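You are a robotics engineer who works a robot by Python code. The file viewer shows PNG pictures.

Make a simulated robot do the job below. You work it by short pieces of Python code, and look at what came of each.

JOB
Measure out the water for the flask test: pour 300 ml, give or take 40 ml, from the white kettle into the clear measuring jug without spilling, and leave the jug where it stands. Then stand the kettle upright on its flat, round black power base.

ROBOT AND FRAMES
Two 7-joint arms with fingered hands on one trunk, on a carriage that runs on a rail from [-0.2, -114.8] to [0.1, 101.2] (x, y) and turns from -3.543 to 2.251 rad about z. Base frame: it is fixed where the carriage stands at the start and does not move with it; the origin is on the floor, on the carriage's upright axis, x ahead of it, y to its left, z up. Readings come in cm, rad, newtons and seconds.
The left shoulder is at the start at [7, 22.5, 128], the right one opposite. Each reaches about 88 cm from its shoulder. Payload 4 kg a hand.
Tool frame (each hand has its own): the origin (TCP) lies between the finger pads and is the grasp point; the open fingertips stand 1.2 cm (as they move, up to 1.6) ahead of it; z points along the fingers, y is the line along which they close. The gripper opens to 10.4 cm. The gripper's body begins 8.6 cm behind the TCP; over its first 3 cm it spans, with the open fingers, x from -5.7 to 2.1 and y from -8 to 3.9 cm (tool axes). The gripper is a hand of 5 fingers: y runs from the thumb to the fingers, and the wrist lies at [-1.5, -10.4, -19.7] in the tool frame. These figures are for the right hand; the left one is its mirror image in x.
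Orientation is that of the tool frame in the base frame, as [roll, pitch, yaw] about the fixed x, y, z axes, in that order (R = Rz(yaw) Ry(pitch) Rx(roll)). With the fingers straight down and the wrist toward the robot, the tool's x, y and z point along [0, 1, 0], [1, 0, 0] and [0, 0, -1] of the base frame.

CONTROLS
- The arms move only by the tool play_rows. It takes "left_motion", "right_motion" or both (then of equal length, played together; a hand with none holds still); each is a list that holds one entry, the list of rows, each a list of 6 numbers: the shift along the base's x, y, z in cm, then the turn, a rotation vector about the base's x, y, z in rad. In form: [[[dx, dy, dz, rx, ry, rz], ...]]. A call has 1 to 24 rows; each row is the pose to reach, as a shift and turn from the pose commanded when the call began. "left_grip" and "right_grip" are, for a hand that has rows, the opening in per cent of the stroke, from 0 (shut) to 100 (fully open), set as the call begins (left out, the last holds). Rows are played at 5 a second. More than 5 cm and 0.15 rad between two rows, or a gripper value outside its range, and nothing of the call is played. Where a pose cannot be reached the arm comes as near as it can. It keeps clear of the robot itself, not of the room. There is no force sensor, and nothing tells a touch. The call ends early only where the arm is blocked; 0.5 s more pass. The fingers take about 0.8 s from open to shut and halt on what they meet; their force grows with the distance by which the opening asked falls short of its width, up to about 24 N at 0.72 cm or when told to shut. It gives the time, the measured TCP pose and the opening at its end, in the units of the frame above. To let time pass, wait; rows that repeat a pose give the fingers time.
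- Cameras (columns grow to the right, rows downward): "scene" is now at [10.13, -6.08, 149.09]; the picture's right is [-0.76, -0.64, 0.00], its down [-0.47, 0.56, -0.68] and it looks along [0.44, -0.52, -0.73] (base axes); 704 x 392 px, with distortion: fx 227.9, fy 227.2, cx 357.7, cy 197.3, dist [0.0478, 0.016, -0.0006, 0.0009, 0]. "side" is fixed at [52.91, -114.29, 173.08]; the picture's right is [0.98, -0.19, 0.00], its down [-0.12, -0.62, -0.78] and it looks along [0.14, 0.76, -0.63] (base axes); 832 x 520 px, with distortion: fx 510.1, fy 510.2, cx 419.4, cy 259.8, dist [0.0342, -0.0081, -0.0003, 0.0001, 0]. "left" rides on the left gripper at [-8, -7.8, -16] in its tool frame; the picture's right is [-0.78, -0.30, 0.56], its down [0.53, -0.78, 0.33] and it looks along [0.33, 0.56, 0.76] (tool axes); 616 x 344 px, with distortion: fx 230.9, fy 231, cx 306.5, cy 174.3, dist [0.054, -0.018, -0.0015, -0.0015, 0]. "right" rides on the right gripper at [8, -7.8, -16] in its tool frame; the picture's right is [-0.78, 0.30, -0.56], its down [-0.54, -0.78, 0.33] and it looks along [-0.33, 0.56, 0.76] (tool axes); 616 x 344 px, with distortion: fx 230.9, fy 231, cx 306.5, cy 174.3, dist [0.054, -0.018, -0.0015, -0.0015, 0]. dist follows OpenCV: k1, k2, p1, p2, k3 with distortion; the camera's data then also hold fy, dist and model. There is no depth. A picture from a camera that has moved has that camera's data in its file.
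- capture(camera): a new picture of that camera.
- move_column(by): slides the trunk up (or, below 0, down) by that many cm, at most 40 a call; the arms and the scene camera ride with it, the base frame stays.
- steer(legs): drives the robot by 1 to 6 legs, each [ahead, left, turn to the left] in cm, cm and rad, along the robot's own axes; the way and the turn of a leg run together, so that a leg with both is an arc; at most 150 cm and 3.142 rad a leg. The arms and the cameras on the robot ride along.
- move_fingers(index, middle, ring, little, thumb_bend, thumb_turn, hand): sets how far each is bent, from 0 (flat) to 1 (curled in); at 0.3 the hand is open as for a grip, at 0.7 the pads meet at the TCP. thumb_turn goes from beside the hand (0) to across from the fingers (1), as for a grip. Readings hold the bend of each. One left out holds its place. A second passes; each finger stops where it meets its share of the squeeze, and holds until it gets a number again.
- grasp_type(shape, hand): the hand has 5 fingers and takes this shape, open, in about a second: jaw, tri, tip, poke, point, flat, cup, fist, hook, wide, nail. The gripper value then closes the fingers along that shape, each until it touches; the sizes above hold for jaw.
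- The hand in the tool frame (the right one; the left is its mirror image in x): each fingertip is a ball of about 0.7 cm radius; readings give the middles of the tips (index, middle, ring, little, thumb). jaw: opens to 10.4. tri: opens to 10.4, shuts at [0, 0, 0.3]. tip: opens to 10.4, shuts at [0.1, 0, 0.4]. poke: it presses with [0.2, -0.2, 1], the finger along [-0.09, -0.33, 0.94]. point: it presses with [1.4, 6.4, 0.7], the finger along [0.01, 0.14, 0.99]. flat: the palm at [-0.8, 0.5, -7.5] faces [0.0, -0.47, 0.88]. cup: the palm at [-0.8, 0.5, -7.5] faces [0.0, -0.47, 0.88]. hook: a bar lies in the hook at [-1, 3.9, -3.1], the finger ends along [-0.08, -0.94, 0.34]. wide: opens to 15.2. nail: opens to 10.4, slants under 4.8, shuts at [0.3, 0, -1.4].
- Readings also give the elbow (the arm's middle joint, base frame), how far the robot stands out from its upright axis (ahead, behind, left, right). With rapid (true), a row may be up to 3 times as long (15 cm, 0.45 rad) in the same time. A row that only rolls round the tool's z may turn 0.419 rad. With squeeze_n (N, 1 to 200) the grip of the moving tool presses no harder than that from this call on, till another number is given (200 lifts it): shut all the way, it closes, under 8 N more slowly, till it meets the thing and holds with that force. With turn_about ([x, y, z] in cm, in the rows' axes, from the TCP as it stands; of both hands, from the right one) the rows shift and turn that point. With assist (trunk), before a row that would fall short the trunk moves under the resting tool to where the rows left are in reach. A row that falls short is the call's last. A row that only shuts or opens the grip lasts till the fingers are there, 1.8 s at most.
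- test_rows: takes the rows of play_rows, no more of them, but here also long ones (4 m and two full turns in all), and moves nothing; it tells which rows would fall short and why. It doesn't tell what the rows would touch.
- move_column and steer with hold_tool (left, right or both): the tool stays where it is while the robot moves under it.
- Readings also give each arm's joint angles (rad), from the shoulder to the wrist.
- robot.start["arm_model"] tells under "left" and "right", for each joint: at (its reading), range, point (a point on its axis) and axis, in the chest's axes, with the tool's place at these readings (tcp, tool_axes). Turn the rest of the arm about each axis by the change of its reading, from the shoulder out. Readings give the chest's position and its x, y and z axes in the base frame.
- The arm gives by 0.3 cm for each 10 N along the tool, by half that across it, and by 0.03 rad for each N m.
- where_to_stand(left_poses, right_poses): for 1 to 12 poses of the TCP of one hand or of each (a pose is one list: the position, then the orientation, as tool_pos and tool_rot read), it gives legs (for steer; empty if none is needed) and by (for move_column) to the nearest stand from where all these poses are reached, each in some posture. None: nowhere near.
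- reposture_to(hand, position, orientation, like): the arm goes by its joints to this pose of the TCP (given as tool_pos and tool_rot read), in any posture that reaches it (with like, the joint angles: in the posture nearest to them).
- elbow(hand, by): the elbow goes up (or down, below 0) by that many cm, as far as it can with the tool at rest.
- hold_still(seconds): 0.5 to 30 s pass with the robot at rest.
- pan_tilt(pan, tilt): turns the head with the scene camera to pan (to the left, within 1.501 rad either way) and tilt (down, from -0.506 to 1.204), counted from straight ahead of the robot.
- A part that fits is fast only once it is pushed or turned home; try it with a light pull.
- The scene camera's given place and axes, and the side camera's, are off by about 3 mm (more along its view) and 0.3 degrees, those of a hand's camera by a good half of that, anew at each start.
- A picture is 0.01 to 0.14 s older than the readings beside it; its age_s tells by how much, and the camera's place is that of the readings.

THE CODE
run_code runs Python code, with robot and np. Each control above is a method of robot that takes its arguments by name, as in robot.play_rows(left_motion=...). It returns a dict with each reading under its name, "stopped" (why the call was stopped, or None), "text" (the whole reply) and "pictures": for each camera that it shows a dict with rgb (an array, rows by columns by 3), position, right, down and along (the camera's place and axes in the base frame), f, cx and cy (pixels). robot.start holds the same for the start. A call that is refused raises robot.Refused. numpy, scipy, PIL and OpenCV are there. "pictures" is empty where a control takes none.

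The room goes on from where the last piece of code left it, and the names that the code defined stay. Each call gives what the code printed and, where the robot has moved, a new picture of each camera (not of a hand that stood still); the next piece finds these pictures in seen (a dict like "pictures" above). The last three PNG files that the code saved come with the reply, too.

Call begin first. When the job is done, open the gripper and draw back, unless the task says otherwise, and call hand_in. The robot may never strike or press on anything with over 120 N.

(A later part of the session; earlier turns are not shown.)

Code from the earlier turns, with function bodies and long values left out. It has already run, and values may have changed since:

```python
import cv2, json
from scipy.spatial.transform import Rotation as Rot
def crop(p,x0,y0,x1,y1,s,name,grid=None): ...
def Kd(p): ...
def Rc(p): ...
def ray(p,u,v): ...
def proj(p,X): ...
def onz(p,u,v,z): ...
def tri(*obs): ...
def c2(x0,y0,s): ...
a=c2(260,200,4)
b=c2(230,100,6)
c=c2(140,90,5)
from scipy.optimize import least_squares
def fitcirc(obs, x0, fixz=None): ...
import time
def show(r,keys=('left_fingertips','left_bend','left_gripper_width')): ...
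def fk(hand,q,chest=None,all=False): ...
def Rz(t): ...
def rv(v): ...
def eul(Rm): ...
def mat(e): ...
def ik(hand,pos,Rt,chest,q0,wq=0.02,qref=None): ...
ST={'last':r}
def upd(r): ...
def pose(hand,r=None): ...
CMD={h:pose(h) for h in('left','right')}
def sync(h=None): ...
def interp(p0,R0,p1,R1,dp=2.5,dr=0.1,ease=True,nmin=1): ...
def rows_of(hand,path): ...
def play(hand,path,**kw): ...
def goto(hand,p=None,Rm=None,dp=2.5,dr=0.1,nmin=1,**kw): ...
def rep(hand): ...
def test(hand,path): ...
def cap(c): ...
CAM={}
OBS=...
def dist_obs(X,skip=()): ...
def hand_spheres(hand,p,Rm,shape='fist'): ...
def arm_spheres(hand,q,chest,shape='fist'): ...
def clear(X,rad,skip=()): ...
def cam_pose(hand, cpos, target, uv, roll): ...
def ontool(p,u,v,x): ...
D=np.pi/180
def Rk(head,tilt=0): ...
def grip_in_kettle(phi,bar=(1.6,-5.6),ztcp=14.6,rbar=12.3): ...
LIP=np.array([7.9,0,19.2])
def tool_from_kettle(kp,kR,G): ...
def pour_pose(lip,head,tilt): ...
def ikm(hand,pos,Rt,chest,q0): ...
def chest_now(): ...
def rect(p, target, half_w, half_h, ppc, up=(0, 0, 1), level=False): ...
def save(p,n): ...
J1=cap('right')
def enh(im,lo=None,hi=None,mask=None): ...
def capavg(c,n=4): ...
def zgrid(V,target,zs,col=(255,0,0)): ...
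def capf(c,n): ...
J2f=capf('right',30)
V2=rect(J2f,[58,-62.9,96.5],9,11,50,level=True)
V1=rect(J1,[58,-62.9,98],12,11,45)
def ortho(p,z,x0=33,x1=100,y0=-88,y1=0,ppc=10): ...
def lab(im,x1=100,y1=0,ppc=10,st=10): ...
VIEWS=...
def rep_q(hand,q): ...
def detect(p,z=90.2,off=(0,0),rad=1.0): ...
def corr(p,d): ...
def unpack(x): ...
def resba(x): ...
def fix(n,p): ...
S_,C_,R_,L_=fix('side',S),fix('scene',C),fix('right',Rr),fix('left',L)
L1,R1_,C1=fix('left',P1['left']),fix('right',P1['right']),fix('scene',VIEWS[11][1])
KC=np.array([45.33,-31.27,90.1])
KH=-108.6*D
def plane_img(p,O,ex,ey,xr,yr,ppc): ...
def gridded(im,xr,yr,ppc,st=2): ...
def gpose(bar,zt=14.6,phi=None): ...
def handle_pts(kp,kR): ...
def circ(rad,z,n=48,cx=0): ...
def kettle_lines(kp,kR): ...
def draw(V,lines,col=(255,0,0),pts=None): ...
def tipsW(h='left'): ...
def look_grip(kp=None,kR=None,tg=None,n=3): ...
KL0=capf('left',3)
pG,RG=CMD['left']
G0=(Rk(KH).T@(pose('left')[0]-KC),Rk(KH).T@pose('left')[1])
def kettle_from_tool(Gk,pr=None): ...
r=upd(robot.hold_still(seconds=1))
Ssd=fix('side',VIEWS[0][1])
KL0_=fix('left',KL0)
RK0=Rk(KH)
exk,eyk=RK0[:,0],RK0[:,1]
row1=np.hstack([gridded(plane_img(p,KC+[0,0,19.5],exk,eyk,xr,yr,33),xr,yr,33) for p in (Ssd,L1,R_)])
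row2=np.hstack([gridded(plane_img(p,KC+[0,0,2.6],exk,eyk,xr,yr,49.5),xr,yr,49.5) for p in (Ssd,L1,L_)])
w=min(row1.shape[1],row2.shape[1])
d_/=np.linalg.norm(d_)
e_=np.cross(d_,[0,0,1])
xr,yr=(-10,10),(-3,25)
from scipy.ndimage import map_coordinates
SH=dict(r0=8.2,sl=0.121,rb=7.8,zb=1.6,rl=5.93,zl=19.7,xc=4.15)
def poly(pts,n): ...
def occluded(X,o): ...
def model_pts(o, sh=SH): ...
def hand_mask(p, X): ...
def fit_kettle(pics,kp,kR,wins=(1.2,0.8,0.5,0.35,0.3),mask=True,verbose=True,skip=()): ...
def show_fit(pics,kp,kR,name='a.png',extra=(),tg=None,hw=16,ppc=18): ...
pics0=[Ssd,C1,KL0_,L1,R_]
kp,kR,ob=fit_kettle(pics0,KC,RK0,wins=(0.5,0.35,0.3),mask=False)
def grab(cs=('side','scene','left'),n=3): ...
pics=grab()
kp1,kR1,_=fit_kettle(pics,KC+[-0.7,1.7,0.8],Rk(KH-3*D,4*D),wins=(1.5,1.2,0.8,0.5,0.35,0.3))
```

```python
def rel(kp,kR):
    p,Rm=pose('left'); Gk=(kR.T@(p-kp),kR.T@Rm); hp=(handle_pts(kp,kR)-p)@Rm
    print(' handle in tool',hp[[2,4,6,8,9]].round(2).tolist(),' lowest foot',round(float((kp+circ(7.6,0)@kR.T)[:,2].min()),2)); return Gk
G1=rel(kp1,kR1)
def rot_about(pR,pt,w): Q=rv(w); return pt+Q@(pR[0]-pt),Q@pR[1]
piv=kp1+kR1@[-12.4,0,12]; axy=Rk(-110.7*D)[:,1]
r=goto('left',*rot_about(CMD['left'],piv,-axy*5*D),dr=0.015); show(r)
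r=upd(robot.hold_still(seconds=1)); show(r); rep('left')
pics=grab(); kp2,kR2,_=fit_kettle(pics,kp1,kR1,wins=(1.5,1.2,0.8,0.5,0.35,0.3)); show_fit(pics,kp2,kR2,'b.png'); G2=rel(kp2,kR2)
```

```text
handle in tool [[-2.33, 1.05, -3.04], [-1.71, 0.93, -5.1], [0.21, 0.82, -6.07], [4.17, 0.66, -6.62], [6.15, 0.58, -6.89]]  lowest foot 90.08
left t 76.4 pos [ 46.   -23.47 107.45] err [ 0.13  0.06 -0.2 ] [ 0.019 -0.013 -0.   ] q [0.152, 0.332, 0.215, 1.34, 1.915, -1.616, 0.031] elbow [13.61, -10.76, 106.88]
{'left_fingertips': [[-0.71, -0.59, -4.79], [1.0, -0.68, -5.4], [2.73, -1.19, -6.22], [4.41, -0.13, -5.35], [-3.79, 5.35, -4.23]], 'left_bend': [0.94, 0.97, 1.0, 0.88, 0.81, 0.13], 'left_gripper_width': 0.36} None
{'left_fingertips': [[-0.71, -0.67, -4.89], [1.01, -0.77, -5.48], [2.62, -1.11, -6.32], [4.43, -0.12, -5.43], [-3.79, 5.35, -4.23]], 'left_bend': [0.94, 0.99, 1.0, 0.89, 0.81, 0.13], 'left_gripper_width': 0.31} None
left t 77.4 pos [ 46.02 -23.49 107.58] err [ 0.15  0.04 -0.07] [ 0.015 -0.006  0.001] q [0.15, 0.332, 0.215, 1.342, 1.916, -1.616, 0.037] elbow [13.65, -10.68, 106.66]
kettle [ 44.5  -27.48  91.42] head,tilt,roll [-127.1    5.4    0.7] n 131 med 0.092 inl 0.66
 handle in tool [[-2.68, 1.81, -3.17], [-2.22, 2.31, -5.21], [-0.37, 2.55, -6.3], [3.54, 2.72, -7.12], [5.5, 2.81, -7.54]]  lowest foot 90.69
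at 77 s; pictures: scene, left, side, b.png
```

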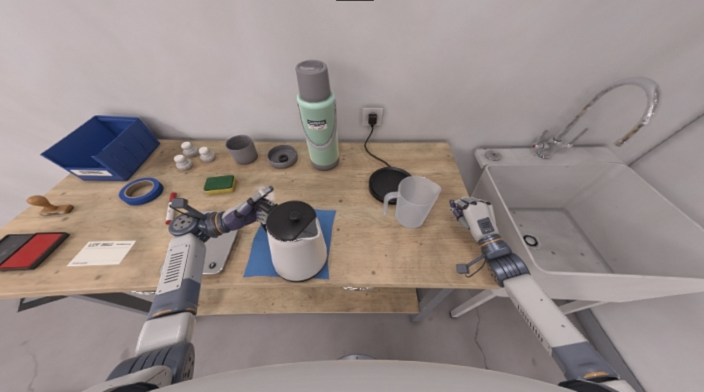

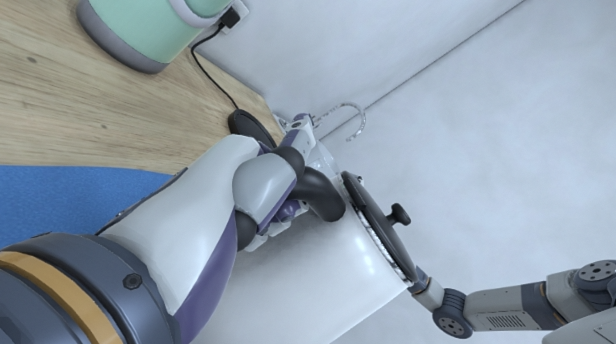

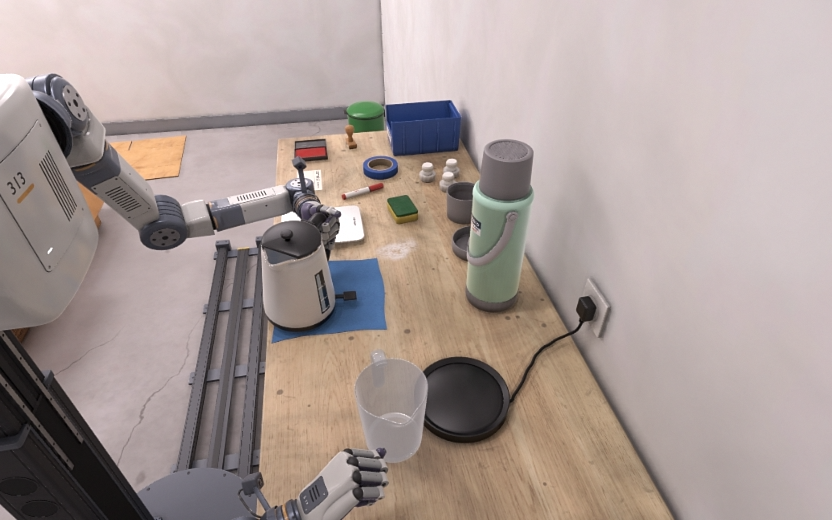

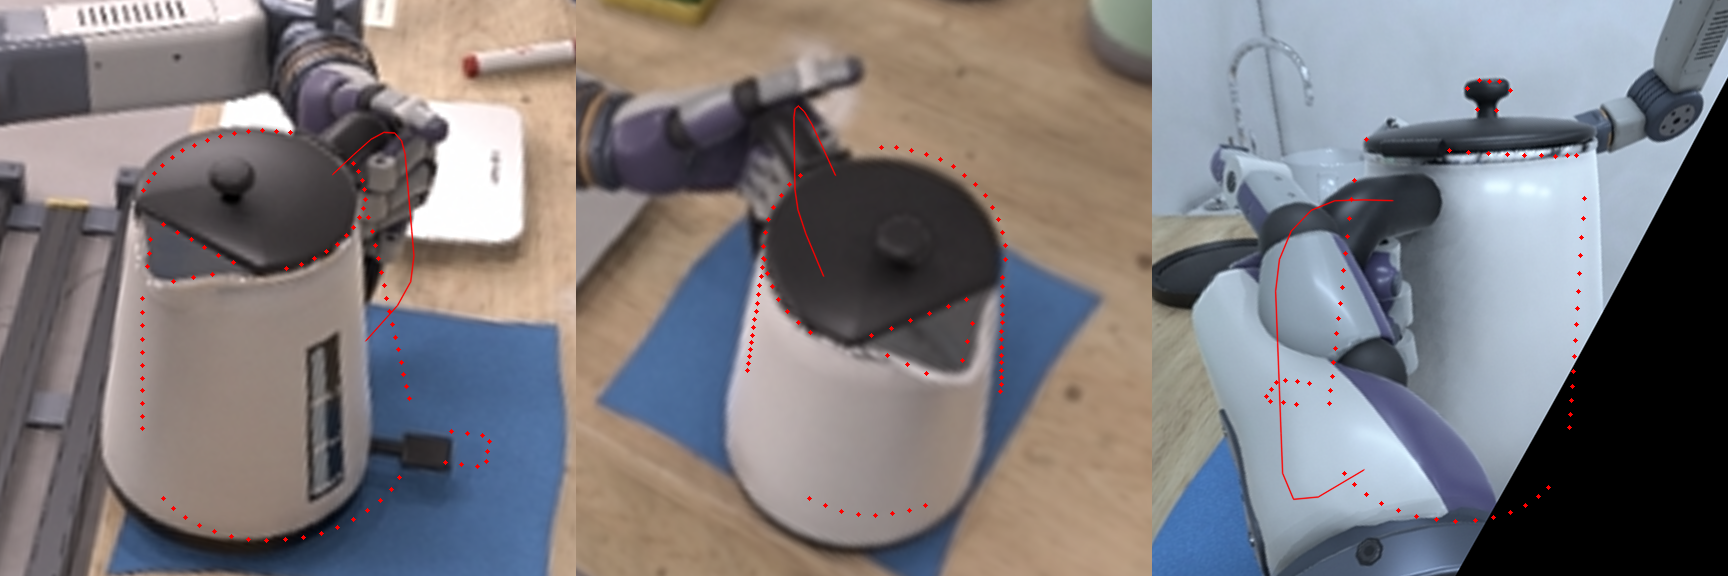

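```python
def score(pics,kp,kR,**kw):
    kp,kR,obs=fit_kettle(pics,kp,kR,verbose=False,**kw)
    e=np.concatenate([((proj(p,kp+P@kR.T)-tg)*n).sum(1)/sc for p,P,n,tg,sc,_ in obs if len(P)])
    return int((np.abs(e)<0.15).sum()),kp,kR
def multi(pics,kp,kR,yaws=(0,-10,10),tilts=(0,),rolls=(0,),**kw):
    best=None; piv=kp+kR@[-12.3,0,15]
    for yw in yaws:
        for tl in tilts:
            for rl in rolls:
                R2=kR@rv([rl*D,tl*D,0])@Rz(yw*D); s=score(pics,piv-R2@[-12.3,0,15],R2,wins=(1.5,1.0,0.6,0.4,0.3),**kw)
                if best is None or s[0]>best[0]: best=s
    return fit_kettle(pics,best[1],best[2],wins=(0.4,0.3),**kw)[:2]
t0=time.time(); kp2,kR2=multi(pics,kp1,kR1,yaws=(-8,-16,-24),tilts=(-3,2),rolls=(0,-4)); print(time.time()-t0)
show_fit(pics,kp2,kR2,'b.png'); G2=rel(kp2,kR2)
save(np.hstack([lab(ortho(p,90.05,x0=30,x1=70,y0=-45,y1=-5,ppc=15),70,-5,15,5) for p in (Ssd,pics[0],pics[1])]),'a.png')
```

```text
kettle [ 41.86 -27.56  91.44] head,tilt,roll [-121.7    1.8   -4.4] n 202 med 0.042 inl 0.94
1.661320686340332
 handle in tool [[-2.12, 0.45, -3.11], [-1.53, 0.67, -5.17], [0.37, 0.64, -6.18], [4.31, 0.36, -6.83], [6.28, 0.22, -7.15]]  lowest foot 90.8
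at 77 s; pictures: b.png, a.png
```

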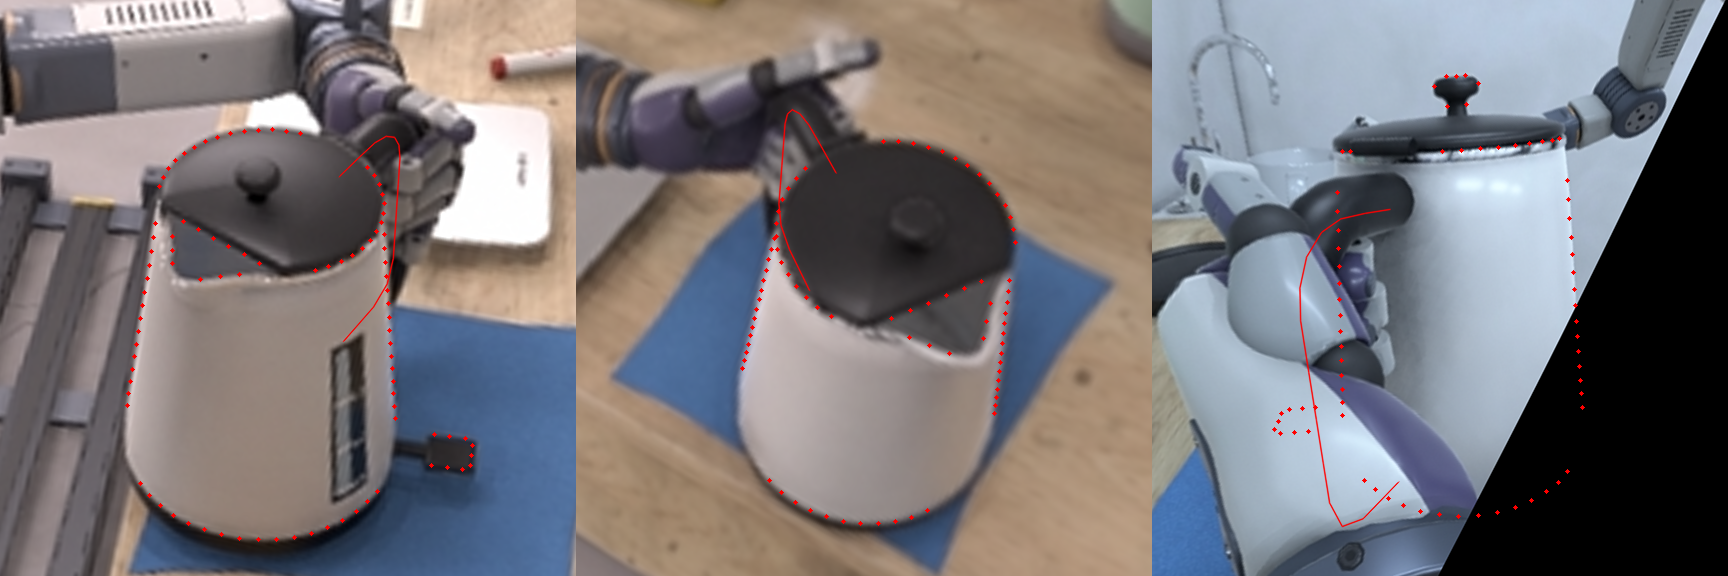

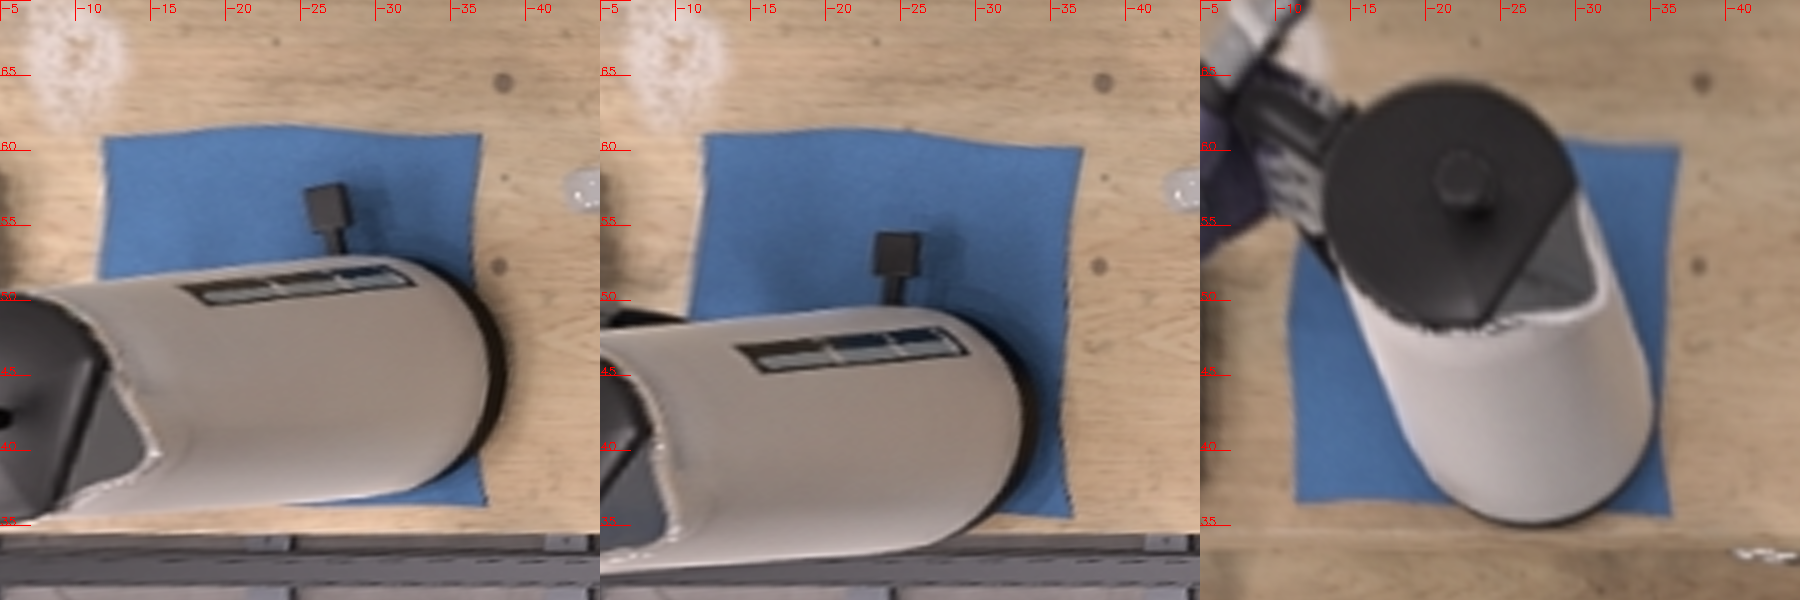

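```python
GK=G2
def measure(cs=('side','scene','left'),n=2,name='b.png',yaws=(0,-8,8),tilts=(0,),extra=(),tg=None,**kw):
    global GK,KP,KR,PICS
    PICS=grab(cs,n); KP,KR=multi(PICS,*kettle_from_tool(GK),yaws=yaws,tilts=tilts,**kw); GK=rel(KP,KR)
    Rt=GK[1].T; print(' kettle axis in tool',Rt[:,2].round(3),'spout dir in tool',Rt[:,0].round(3),' lip',(KP+KR@LIP).round(2))
    if name: show_fit(PICS[:3] if len(PICS)<4 else PICS,KP,KR,name,extra=extra,tg=tg,ppc=18 if len(PICS)<4 else 14)
LIP=np.array([7.8,0,19.3])
r=goto('left',CMD['left'][0]+[0,0,1.5],dp=0.5); 
r=goto('left',CMD['left'][0]+[4,0,0.5],dp=0.6); show(r); measure(name=None)
r=upd(robot.hold_still(seconds=6)); show(r); rep('left'); measure()
```

```text
left t 79.7 pos [ 45.93 -23.46 109.09] err [ 0.06  0.07 -0.06] [-0.001  0.004 -0.002] q [0.147, 0.333, 0.223, 1.389, 1.932, -1.607, 0.094] elbow [13.27, -10.79, 106.65]
left t 82.4 pos [ 49.94 -23.41 109.57] err [ 0.07  0.12 -0.08] [-0.001  0.004 -0.002] q [0.274, 0.335, 0.182, 1.251, 1.909, -1.609, 0.073] elbow [17.71, -10.95, 107.45]
{'left_fingertips': [[-0.61, -0.82, -4.9], [1.04, -1.09, -6.34], [2.69, -1.21, -6.4], [4.45, -0.19, -5.4], [-3.79, 5.35, -4.23]], 'left_bend': [0.95, 1.0, 1.0, 0.89, 0.81, 0.13], 'left_gripper_width': 0.28} None
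kettle [ 45.48 -27.72  93.7 ] head,tilt,roll [-122.7    1.    -4.1] n 203 med 0.046 inl 0.89
 handle in tool [[-2.32, 0.35, -2.94], [-1.74, 0.61, -5.0], [0.16, 0.6, -6.02], [4.1, 0.35, -6.69], [6.07, 0.23, -7.02]]  lowest foot 93.14
 kettle axis in tool [-0.991  0.069  0.118] spout dir in tool [ 0.106 -0.156  0.982]  lip [ 42.25 -35.31 112.81]
{'left_fingertips': [[-0.61, -0.82, -4.9], [1.04, -1.09, -6.34], [2.64, -1.27, -6.54], [4.45, -0.19, -5.4], [-3.79, 5.35, -4.23]], 'left_bend': [0.95, 1.0, 1.0, 0.89, 0.81, 0.13], 'left_gripper_width': 0.27} None
left t 88.4 pos [ 49.98 -23.44 109.53] err [ 0.11  0.09 -0.12] [-0.001  0.004 -0.002] q [0.274, 0.333, 0.182, 1.25, 1.908, -1.609, 0.073] elbow [17.71, -10.95, 107.45]
kettle [ 45.47 -27.7   93.67] head,tilt,roll [-123.     1.    -4.1] n 203 med 0.044 inl 0.9
 handle in tool [[-2.33, 0.34, -2.94], [-1.75, 0.61, -5.0], [0.15, 0.6, -6.02], [4.09, 0.35, -6.69], [6.06, 0.23, -7.03]]  lowest foot 93.1
 kettle axis in tool [-0.991  0.07   0.118] spout dir in tool [ 0.106 -0.161  0.981]  lip [ 42.21 -35.29 112.78]
at 88 s; pictures: scene, left, side, b.png
```

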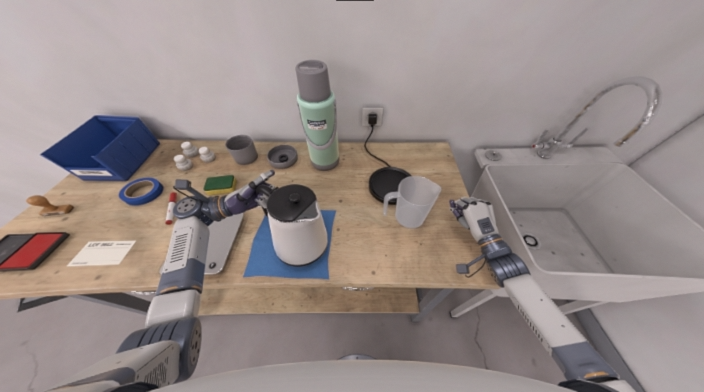

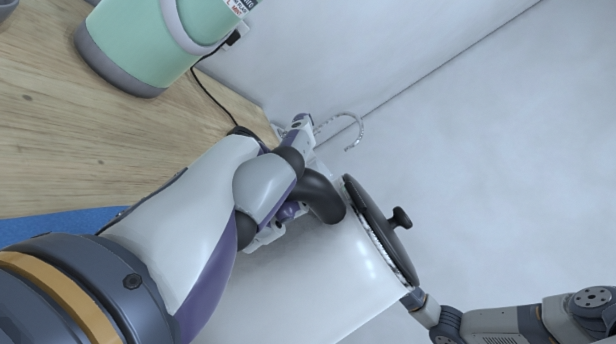

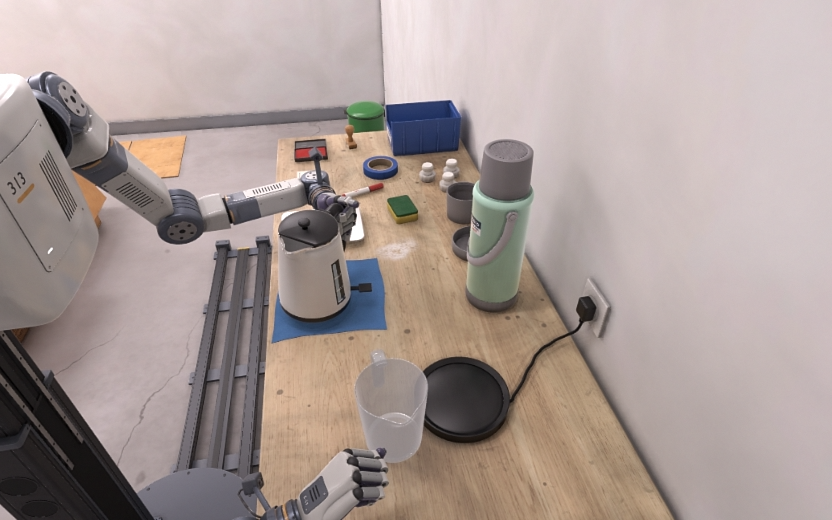

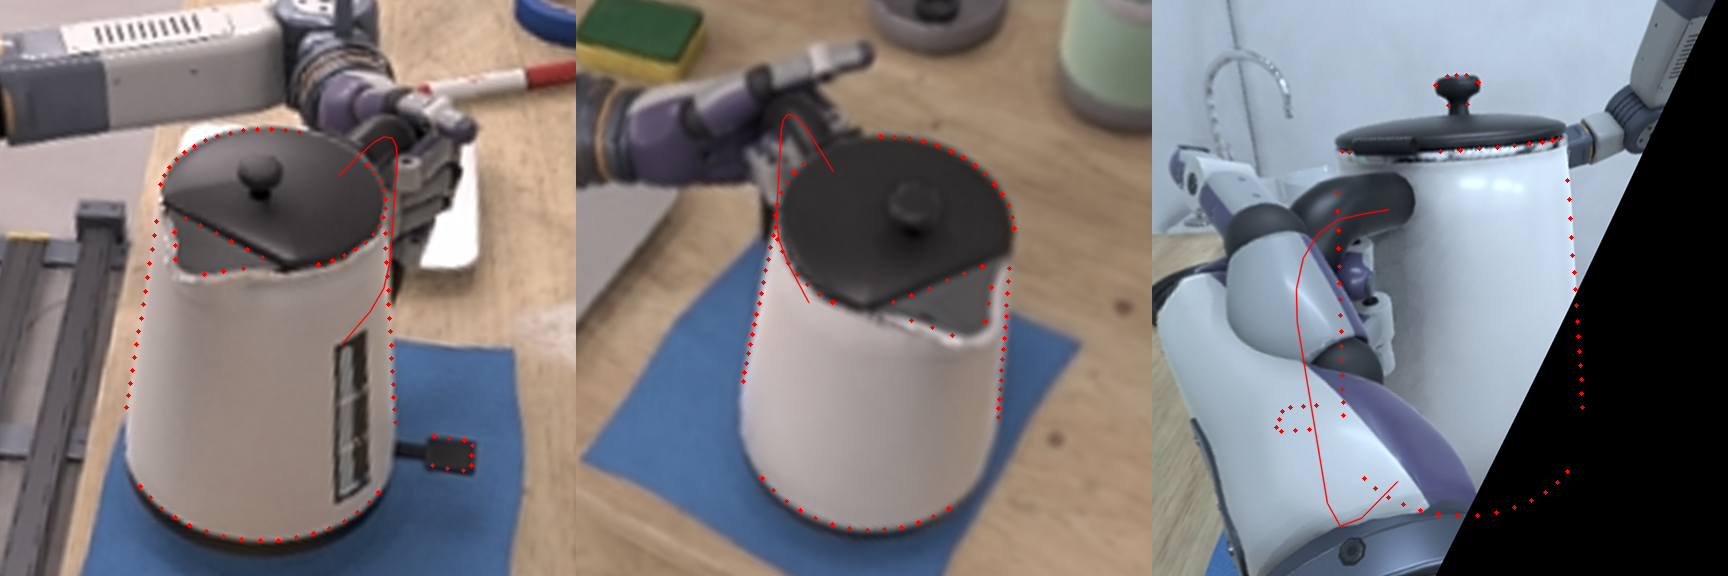

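```python
def refix(V,p):
    # carry the correction of the raw picture p over to its rectified view V
    q=fix('right',p); Q=Rc(q)@Rc(p).T; W=dict(V); W['position']=q['position']
    for k in('right','down','along'): W[k]=Q@np.array(V[k])
    return W
V1x,V2x=refix(V1,J1),refix(V2,J2f)
print('rim',fitcirc([(V2x,[(157,132),(200,95),(300,70),(400,57),(480,54),(580,60),(250,188),(350,202),(460,208),(560,203)]),(V1x,[(241,208),(300,186),(400,176),(500,172),(600,171),(300,232),(400,241),(500,246),(600,247)])],[58,-62.9,5.9,105]))
print('rim far cams',fitcirc([(S_,[a(381,750),a(410,680),a(530,634),a(620,660),a(670,740),a(400,815),a(655,810)]),(C_,[b(667,180),b(700,140),b(760,232),b(830,218),b(860,180),b(700,220)])],[57,-62,5,105]))
print('bottom',fitcirc([(V2x,[(320,1002),(400,1017),(480,1021),(560,1016),(640,997),(700,968),(728,935)]),(V1x,[(345,865),(380,911),(450,946),(550,961),(650,946),(720,907),(752,865)])],[58,-62.9,4.9,90.7]))
JC=np.array([58.15,-63.2]); 
def jr(z): return 5.17+(z-90)*0.0615
def on_jug(p,u,v,far=True,dr=0):
    o,d=ray(p,u,v); ts=np.linspace(5,120,4601); X=o+ts[:,None]*d; ins=np.where(np.hypot(*(X[:,:2]-JC).T)<jr(X[:,2])+dr)[0]
    return X[ins[-1] if far else ins[0]] if len(ins) else None
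MK={1000:298,875:352,750:409,625:468,500:528,250:659,125:729}
mz=[on_jug(V2x,597,v)[2] for v in MK.values()]; print(dict(zip(MK,np.round(mz,2))))
pf=np.polyfit(mz,list(MK),2); pi_=np.polyfit(list(MK),mz,2); print('z for 0,260,300,340',np.polyval(pi_,[0,260,300,340]).round(2),'area at 300',np.polyval(np.polyder(pf),np.polyval(pi_,300)))
xr,yr=(-12,12),(-12,12)
save(np.hstack([gridded(plane_img(p,[71.7,-58,92.0],[1,0,0],[0,1,0],xr,yr,25),xr,yr,25) for p in (Ssd,L1,R1_)]),'a.png')
print('base top outer',fitcirc([(S_,[a(680,665),a(790,627),a(900,650),a(970,710),a(1000,800)]),(C_,[b(432,310),b(480,250),b(570,226),b(650,242)]),(R_,[c(830,340),c(860,295),c(910,282)])],[68,-57,8,92.5]))
```

```text
rim (array([ 57.98, -63.36,   6.05, 104.36]), np.float64(1.94))
rim far cams (array([ 57.92, -63.15,   5.91, 104.31]), np.float64(0.31))
bottom (array([ 58.13, -63.13,   5.22,  89.85]), np.float64(1.64))
{1000: np.float64(102.05), 875: np.float64(100.74), 750: np.float64(99.37), 625: np.float64(97.95), 500: np.float64(96.53), 250: np.float64(93.46), 125: np.float64(91.83)}
z for 0,260,300,340 [90.18 93.57 94.08 94.57] area at 300 79.82233344709812
base top outer (array([ 71.79, -57.93,   9.06,  91.77]), np.float64(0.36))
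at 88 s; pictures: a.png
```

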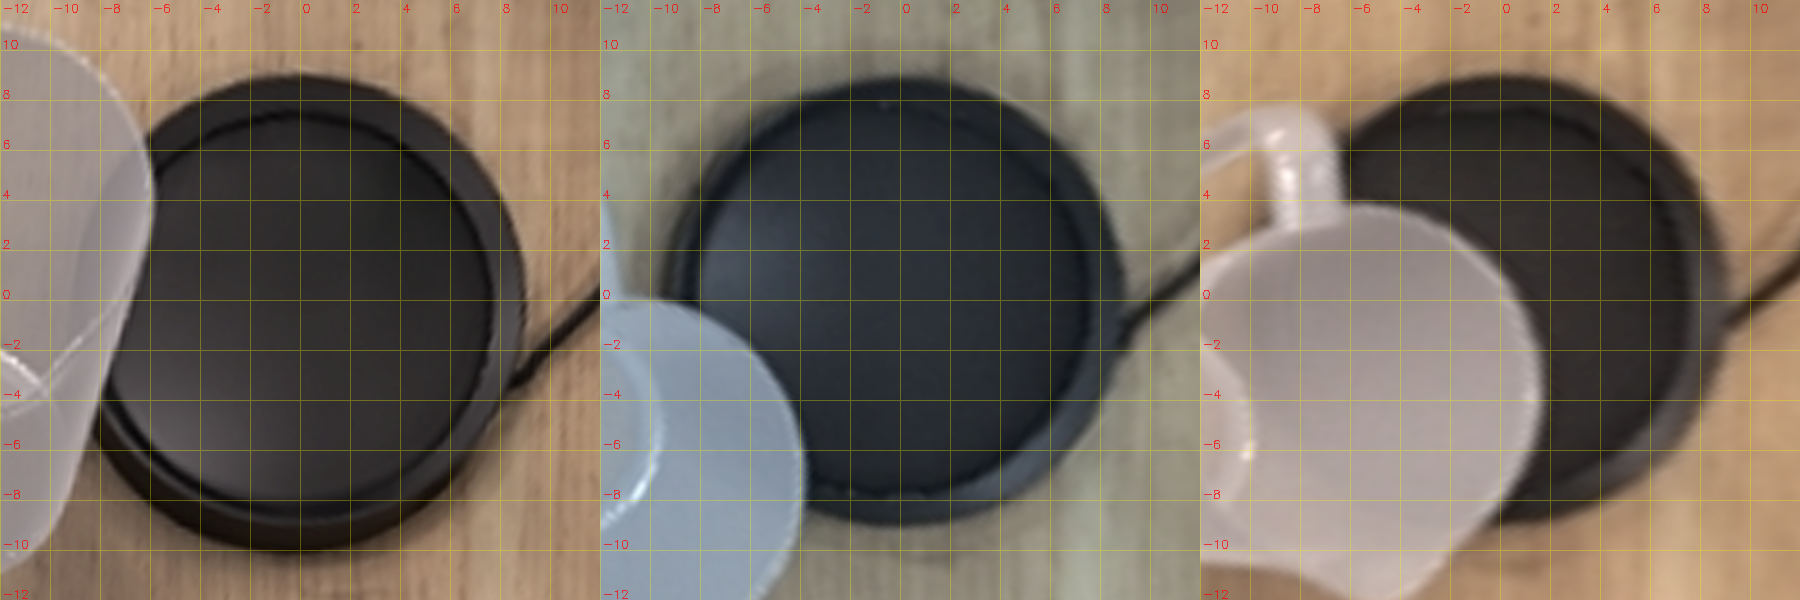

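```python
JR=np.array([58.0,-63.25]); ZR=104.35
def kettle_cloud():
    P=[]
    for z in np.r_[0,0.7,np.arange(1.5,19.6,0.6)]:
        th=np.linspace(-np.pi,np.pi,72,endpoint=False); rr=np.minimum(8.2-0.121*z,7.95)+np.clip((z-14.5)/4.8,0,1)**1.2*2.15*np.clip(1-np.abs(th)/0.65,0,1)
        P.append(np.c_[rr*np.cos(th),rr*np.sin(th),np.full(72,z)])
    for rr in(2,4,6): P.append(circ(rr,0,24))
    P+= [circ(4,20.7,24),circ(1.2,22.7,12,1.2),np.array([(-5.8,7.75,2.2),(-7.1,10.1,2.2),(-5.0,11.35,2.2),(-3.7,9.0,2.2)])]
    return np.vstack(P)
KCL=kettle_cloud()
def jug_cloud():
    P=[]; 
    for z in np.arange(90,104.4,0.8).tolist()+[ZR]:
        th=np.linspace(-np.pi,np.pi,90,endpoint=False); rr=jr(z)+np.clip((z-101.5)/2.85,0,1)*1.8*np.clip(1-np.abs(th)/0.6,0,1); t=th-81*D
        P.append(np.c_[JR[0]+rr*np.cos(t),JR[1]+rr*np.sin(t),np.full(90,z)])
    u=np.array([np.cos(99*D),np.sin(99*D)]); w=np.array([-u[1],u[0]])
    for rr,z in [(6.5,103.6),(7.5,103.6),(8.5,103.4),(9.3,102.8),(9.7,101.8)]+[(9.7,z) for z in range(93,102)]:
        for s in(-0.8,0,0.8): P.append(np.r_[JR+u*rr+w*s,z][None])
    return np.vstack(P)
from scipy.spatial import cKDTree
JT=cKDTree(jug_cloud())
def kclear(kp,kR):
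    X=kp+KCL@kR.T; dj=JT.query(X)[0].min()
    # inside test: jug points within the kettle body
    Q=(JT.data-kp)@kR
    if ((np.hypot(Q[:,0],Q[:,1])<np.minimum(8.2-0.121*Q[:,2],7.95))&(Q[:,2]>0)&(Q[:,2]<19.5)).any(): dj=-1
    d=dist_obs(X,('kettle','khandle','jug','jugh')); k=min(d,key=lambda k:d[k].min())
    return round(float(dj),2),k,round(float(d[k].min()+(0.7 if k=='table' else 0)),1)
PH=-112*D; DL=2.4
def lip_xy(d=None): return JR-(DL if d is None else d)*np.array([np.cos(PH),np.sin(PH)])
TL=np.arange(20,96,5); HZ=[]
for t in TL:
    for h in np.arange(14,1.4,-0.1):
        if kclear(*pour_pose(np.r_[lip_xy(),ZR+h],PH,t*D))[0]<1.2: break
    HZ.append(h+0.1)
HZ=np.array(HZ); print(dict(zip(TL.tolist(),HZ.round(1).tolist())))
def ppose(t,dh=0,d=None): return pour_pose(np.r_[lip_xy(d),ZR+np.interp(t,TL,HZ)+dh],PH,t*D)
q=np.array(ST['last']['left_joint angles']); ch=chest_now()
for t in TL[::2]:
    q,e,m=ikm('left',*tool_from_kettle(*ppose(t),GK),ch,q); print(t,kclear(*ppose(t)),q.round(2),round(e,2),round(m,2),clear(*arm_spheres('left',q,ch),skip=('kettle','khandle')))
test('left',[tool_from_kettle(*ppose(t),GK) for t in TL])
# kettle volume that stays at a tilt
gx_,gy_,gz_=np.meshgrid(np.arange(-8,8,.2),np.arange(-8,8,.2),np.arange(1.6,19.4,.2)); ins=np.hypot(gx_,gy_)<np.minimum(8.2-0.121*gz_,7.9)-0.25; KV=np.c_[gx_[ins],gz_[ins]]
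def vkeep(t): return float((((KV-[7.6,19.2])@[-np.sin(t*D),np.cos(t*D)])<0).sum()*0.008)
print({int(t):round(vkeep(t)) for t in TL})
```

```text
{20: 14.1, 25: 11.1, 30: 7.9, 35: 5.8, 40: 4.4, 45: 3.6, 50: 3.0, 55: 2.6, 60: 2.2, 65: 1.8, 70: 1.6, 75: 1.6, 80: 1.6, 85: 1.6, 90: 1.6, 95: 1.6}
20 (0.74, 'base', 7.3) [ 0.69  0.2  -0.42  1.31  1.58 -0.9   0.28] 0.0 0.6 (11.0, 'flask', 5)
30 (1.2, 'base', 2.5) [ 0.71  0.25 -0.53  1.32  1.51 -0.85  0.25] 0.0 0.65 (11.3, 'flask', 5)
40 (1.24, 'base', 1.2) [ 0.76  0.28 -0.63  1.38  1.36 -0.84  0.34] 0.0 0.68 (12.0, 'flask', 5)
50 (1.25, 'base', 2.7) [ 0.84  0.3  -0.74  1.45  1.17 -0.87  0.49] 0.0 0.7 (13.4, 'flask', 5)
60 (1.26, 'base', 5.2) [ 0.93  0.3  -0.84  1.51  1.   -0.94  0.63] 0.0 0.7 (14.6, 'jugh', 11)
70 (1.37, 'base', 7.7) [ 1.04  0.27 -0.96  1.55  0.87 -1.03  0.74] 0.0 0.67 (15.3, 'jugh', 11)
80 (1.98, 'base', 10.7) [ 1.17  0.21 -1.1   1.55  0.78 -1.13  0.83] 0.0 0.62 (16.4, 'jugh', 11)
90 (2.54, 'flask', 13.4) [ 1.33  0.14 -1.28  1.53  0.76 -1.2   0.92] 0.0 0.55 (17.1, 'jug', 11)
every row is in reach
left fingertips at the last pose, as now bent (base frame): [[58.4, -58.8, 125.0], [58.7, -57.1, 126.4], [59.3, -55.7, 126.5], [61.2, -54.6, 125.5], [62.4, -64.5, 125.5]]
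{20: 2214, 25: 2124, 30: 2018, 35: 1896, 40: 1752, 45: 1586, 50: 1341, 55: 1083, 60: 835, 65: 615, 70: 422, 75: 259, 80: 127, 85: 36, 90: 0, 95: 0}
at 88 s; pictures: scene, side
```

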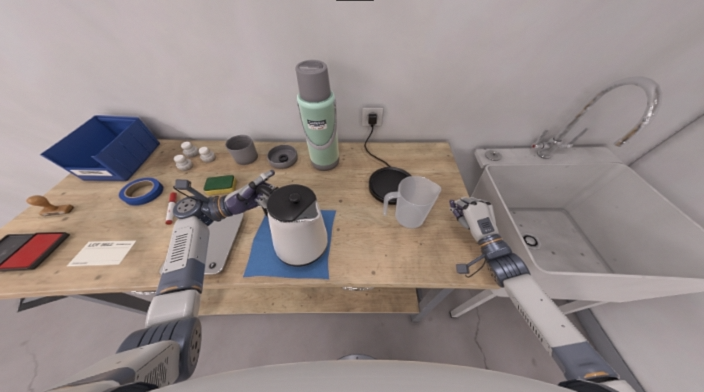

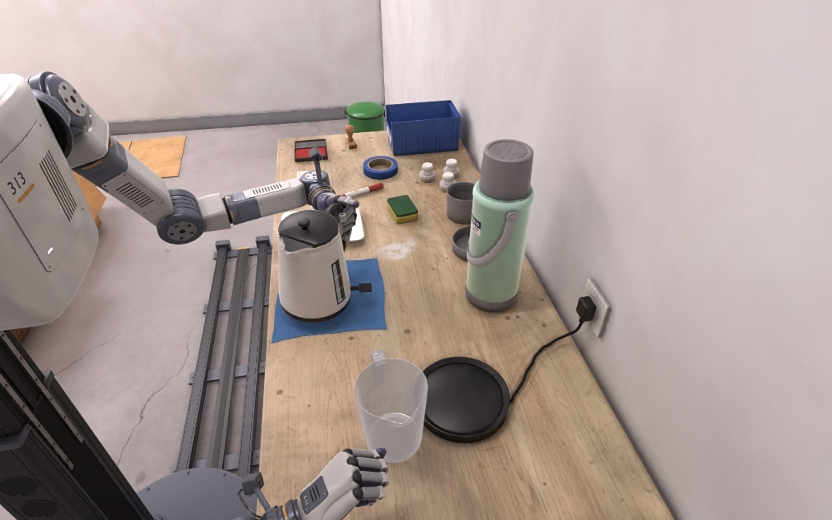

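```python
OBS['base']=(71.7,-58,9.1,92.1)
qr=np.array(ST['last']['right_joint angles']); best=[]
chk=np.array([[58,-63.2,90],[53.3,-65.4,90],[56,-58.4,90],[60,-68,90],[58.9,-61,112],[60,-57,110],[55.6,-57.7,104.3]])
for cp in ([35,-69,101.5],[34,-66,102]):
  for uv,roll in (((175,170),-0.3),((190,165),-0.3),((190,165),-0.15),((200,165),-0.4)):
    p,Rm=cam_pose('right',cp,[58,-63.2,99.5],uv,roll); q,e=ik('right',p,Rm,ch,qr)
    pc=dict(J2f); Rcam=Rm@CAM['right'][1]; pc.update(position=np.array(cp,float),right=Rcam[:,0],down=Rcam[:,1],along=Rcam[:,2])
    X,rad=arm_spheres('right',q,ch); dd=dist_obs(X)
    print(cp,uv,roll,p.round(1),q.round(2),{k:round(float((v-rad).min()),1) for k,v in dd.items() if k in('table','jug','sink')},proj(pc,chk).round(0).astype(int).tolist())
```

```text
[35, -69, 101.5] (175, 170) -0.3 [ 53.5 -74.4  99. ] [-0.27  0.37 -0.03  1.65  0.31  0.38  0.31] {'table': 2.8, 'sink': 5.9, 'jug': 5.2} [[133, 276], [137, 313], [44, 276], [198, 276], [194, 32], [143, 38], [101, 83]]
[35, -69, 101.5] (190, 165) -0.3 [ 53.6 -73.6  98.3] [-0.26  0.41 -0.06  1.64  0.31  0.36  0.34] {'table': 2.8, 'sink': 5.8, 'jug': 4.5} [[153, 266], [156, 302], [71, 264], [213, 268], [208, 29], [159, 36], [121, 80]]
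[35, -69, 101.5] (190, 165) -0.15 [ 53.4 -73.3  97. ] [-0.26  0.39 -0.07  1.61  0.37  0.37  0.41] {'table': 1.8, 'sink': 5.9, 'jug': 4.7} [[171, 267], [181, 299], [93, 275], [229, 261], [185, 21], [136, 36], [106, 88]]
[35, -69, 101.5] (200, 165) -0.4 [ 53.8 -73.1  98.9] [-0.26  0.45 -0.08  1.66  0.27  0.35  0.31] {'table': 3.5, 'sink': 5.8, 'jug': 3.7} [[152, 262], [152, 298], [75, 252], [211, 270], [232, 37], [186, 40], [145, 79]]
[34, -66, 102] (175, 170) -0.3 [ 51.5 -73.8  99.1] [-0.34  0.18  0.07  1.75  0.26  0.31  0.19] {'table': 4.5, 'sink': 9.9, 'jug': 5.5} [[135, 273], [150, 308], [46, 277], [196, 270], [192, 31], [137, 33], [103, 84]]
[34, -66, 102] (190, 165) -0.3 [ 51.7 -73.   98.5] [-0.34  0.21  0.04  1.74  0.26  0.27  0.22] {'table': 4.4, 'sink': 9.7, 'jug': 4.8} [[154, 263], [168, 297], [73, 265], [210, 262], [206, 28], [154, 31], [122, 81]]
[34, -66, 102] (190, 165) -0.15 [ 51.6 -72.7  97.2] [-0.33  0.19  0.04  1.71  0.33  0.29  0.28] {'table': 3.1, 'sink': 9.5, 'jug': 5.0} [[172, 264], [190, 293], [95, 275], [226, 255], [182, 20], [129, 31], [107, 89]]
[34, -66, 102] (200, 165) -0.4 [ 52.  -72.6  99.1] [-0.33  0.26  0.02  1.76  0.22  0.25  0.2 ] {'table': 5.0, 'sink': 9.6, 'jug': 4.0} [[154, 259], [164, 295], [77, 253], [209, 263], [230, 36], [181, 36], [146, 80]]
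at 88 s; pictures: none, as the robot has not moved
```

```python
pv,Rv=cam_pose('right',[34,-66.5,102],[58,-63.2,99.5],(185,168),-0.33)
goto('right',pv,Rv,dp=1.0,dr=0.04); upd(robot.hold_still(seconds=1))
JE=fix('right',capf('right',30))
def kgoto(kp,kR,dp=1.0,dr=0.03,nmin=1):
    k0,K0=kettle_from_tool(GK,CMD['left'])
    c0=np.array([-4,0,12.]); path=interp(k0+K0@c0,K0,np.array(kp)+kR@c0,kR,dp,dr,nmin=nmin)
    r=play('left',[tool_from_kettle(p-Rm@c0,Rm,GK) for p,Rm in path]); rep('left'); show(r); return r
kgoto([48,-29,100],Rk(-116*D,8*D))
measure(cs=('side','scene','left'))
VE=rect(JE,[58,-63.2,99],10,14,36,level=True); save(np.clip(VE['rgb'],0,255).astype('u1'),'a.png')
```

```text
right t 93.1 pos [ 51.85 -73.4   99.15] err [-0.04  0.03  0.06] [-0.003 -0.003  0.004] q [-0.335, 0.25, 0.035, 1.742, 0.276, 0.302, 0.202] elbow [-1.8, -75.94, 106.29]
left t 96.8 pos [ 50.12 -25.51 116.53] err [ 0.06 -0.01 -0.01] [-0.004  0.005 -0.003] q [0.22, 0.325, 0.222, 1.58, 1.847, -1.445, 0.209] elbow [15.84, -11.02, 106.93]
{'left_fingertips': [[-0.75, -0.94, -5.14], [1.03, -1.21, -6.48], [2.66, -1.15, -6.63], [4.35, -0.31, -5.51], [-4.98, 4.77, -4.2]], 'left_bend': [0.96, 1.0, 1.0, 0.9, 0.73, 0.13], 'left_gripper_width': 0.24} None
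kettle [ 47.22 -28.44  99.92] head,tilt,roll [-119.7    7.5   -0.9] n 194 med 0.041 inl 0.85
 handle in tool [[-2.24, 0.08, -3.23], [-1.64, 0.47, -5.27], [0.26, 0.49, -6.28], [4.2, 0.24, -6.94], [6.17, 0.11, -7.27]]  lowest foot 98.92
 kettle axis in tool [-0.99   0.075  0.117] spout dir in tool [ 0.098 -0.221  0.97 ]  lip [ 42.38 -37.5  118.03]
at 97 s; pictures: scene, right, left, side, b.png, a.png
```

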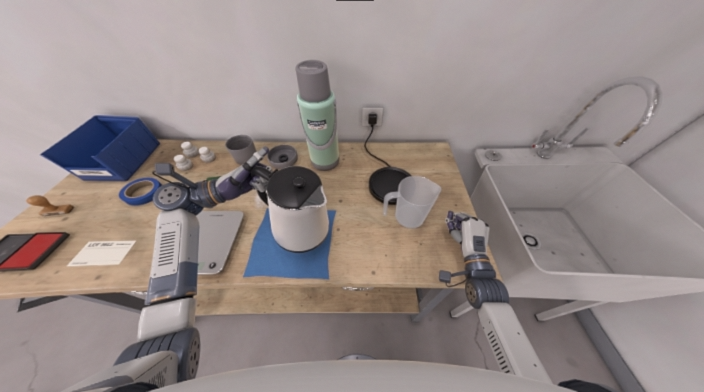

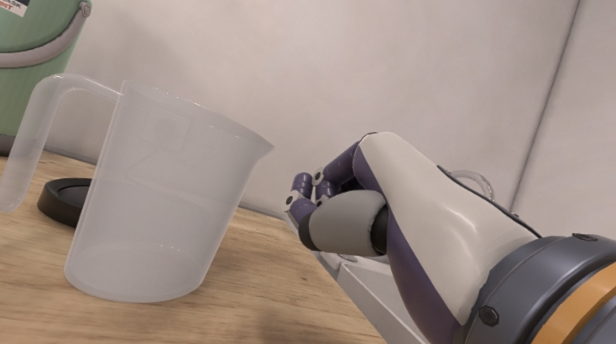

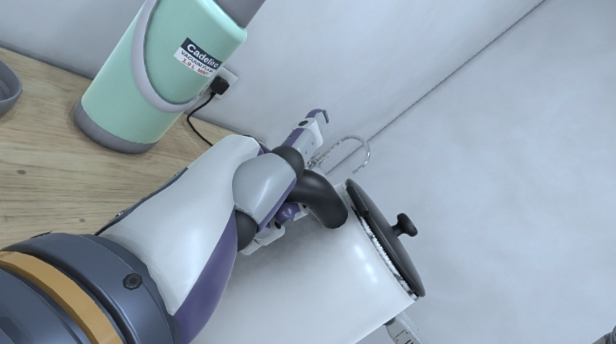

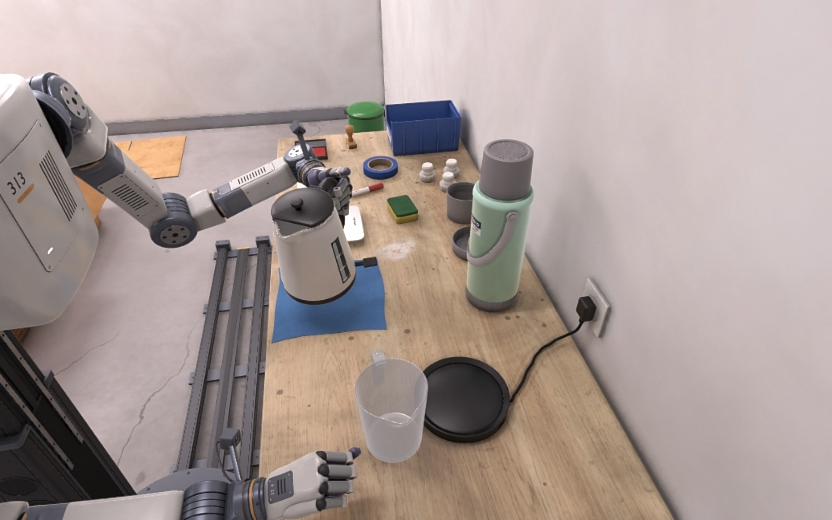

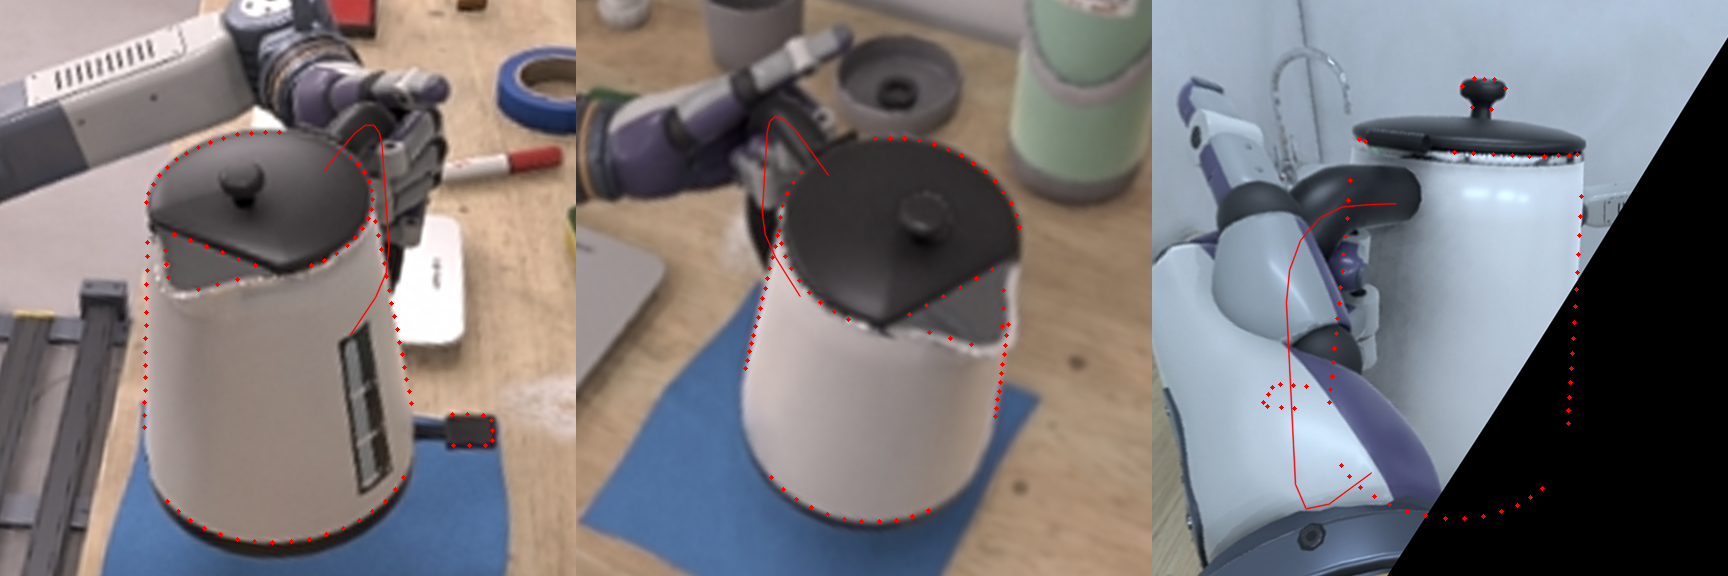

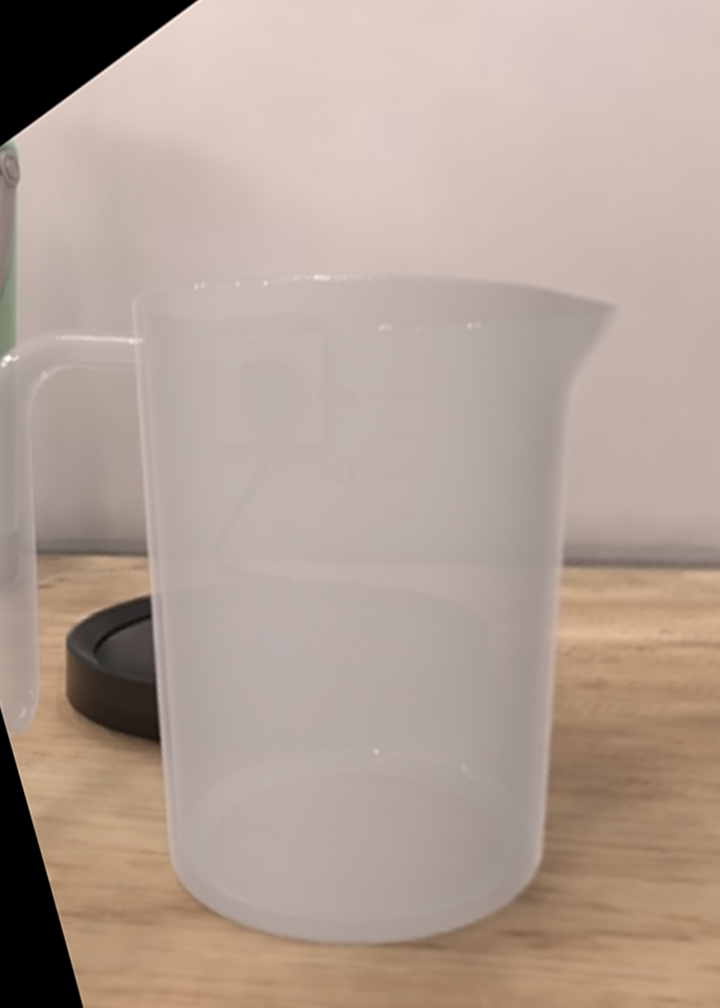

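```python
kp,kR=pour_pose(np.r_[lip_xy(7),ZR+15.5],PH,18*D); print(kp,kclear(kp,kR))
k0,K0=kettle_from_tool(GK,CMD['left']); print([kclear(p,Rm) for p,Rm in interp(k0,K0,kp,kR,4,1,ease=False)])
kgoto(kp,kR,dp=1.2)
rimline=[circ(6.05,ZR)+[JR[0],JR[1],0]]
measure(cs=('side','scene','left','right'),extra=rimline)
```

```text
[ 65.63533229 -44.35188943 103.90494179] (4.54, 'flask', 8.2)
[(15.71, 'table', 9.2), (12.92, 'table', 9.6), (10.26, 'table', 9.9), (7.87, 'table', 10.3), (5.97, 'flask', 9.1), (4.8, 'flask', 8.3), (4.54, 'flask', 8.2)]
left t 105.0 pos [ 66.76 -43.91 120.88] err [ 0.03 -0.08 -0.09] [ 0.001  0.005 -0.004] q [0.7, 0.22, -0.339, 1.274, 1.625, -0.916, 0.234] elbow [30.08, -15.27, 113.68]
{'left_fingertips': [[-0.72, -0.99, -5.23], [1.07, -1.18, -6.6], [2.59, -1.28, -6.74], [4.46, -0.42, -5.51], [-4.98, 4.77, -4.2]], 'left_bend': [0.97, 1.0, 1.0, 0.9, 0.73, 0.13], 'left_gripper_width': 0.21} None
kettle [ 65.09 -44.15 103.86] head,tilt,roll [-114.1   18.1   -1.1] n 201 med 0.053 inl 0.91
 handle in tool [[-2.3, -0.1, -3.29], [-1.71, 0.33, -5.31], [0.19, 0.38, -6.32], [4.13, 0.11, -7.0], [6.1, -0.02, -7.34]]  lowest foot 101.51
 kettle axis in tool [-0.99   0.079  0.12 ] spout dir in tool [ 0.097 -0.249  0.964]  lip [ 59.96 -56.53 119.79]
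at 105 s; pictures: scene, left, side, b.png
```

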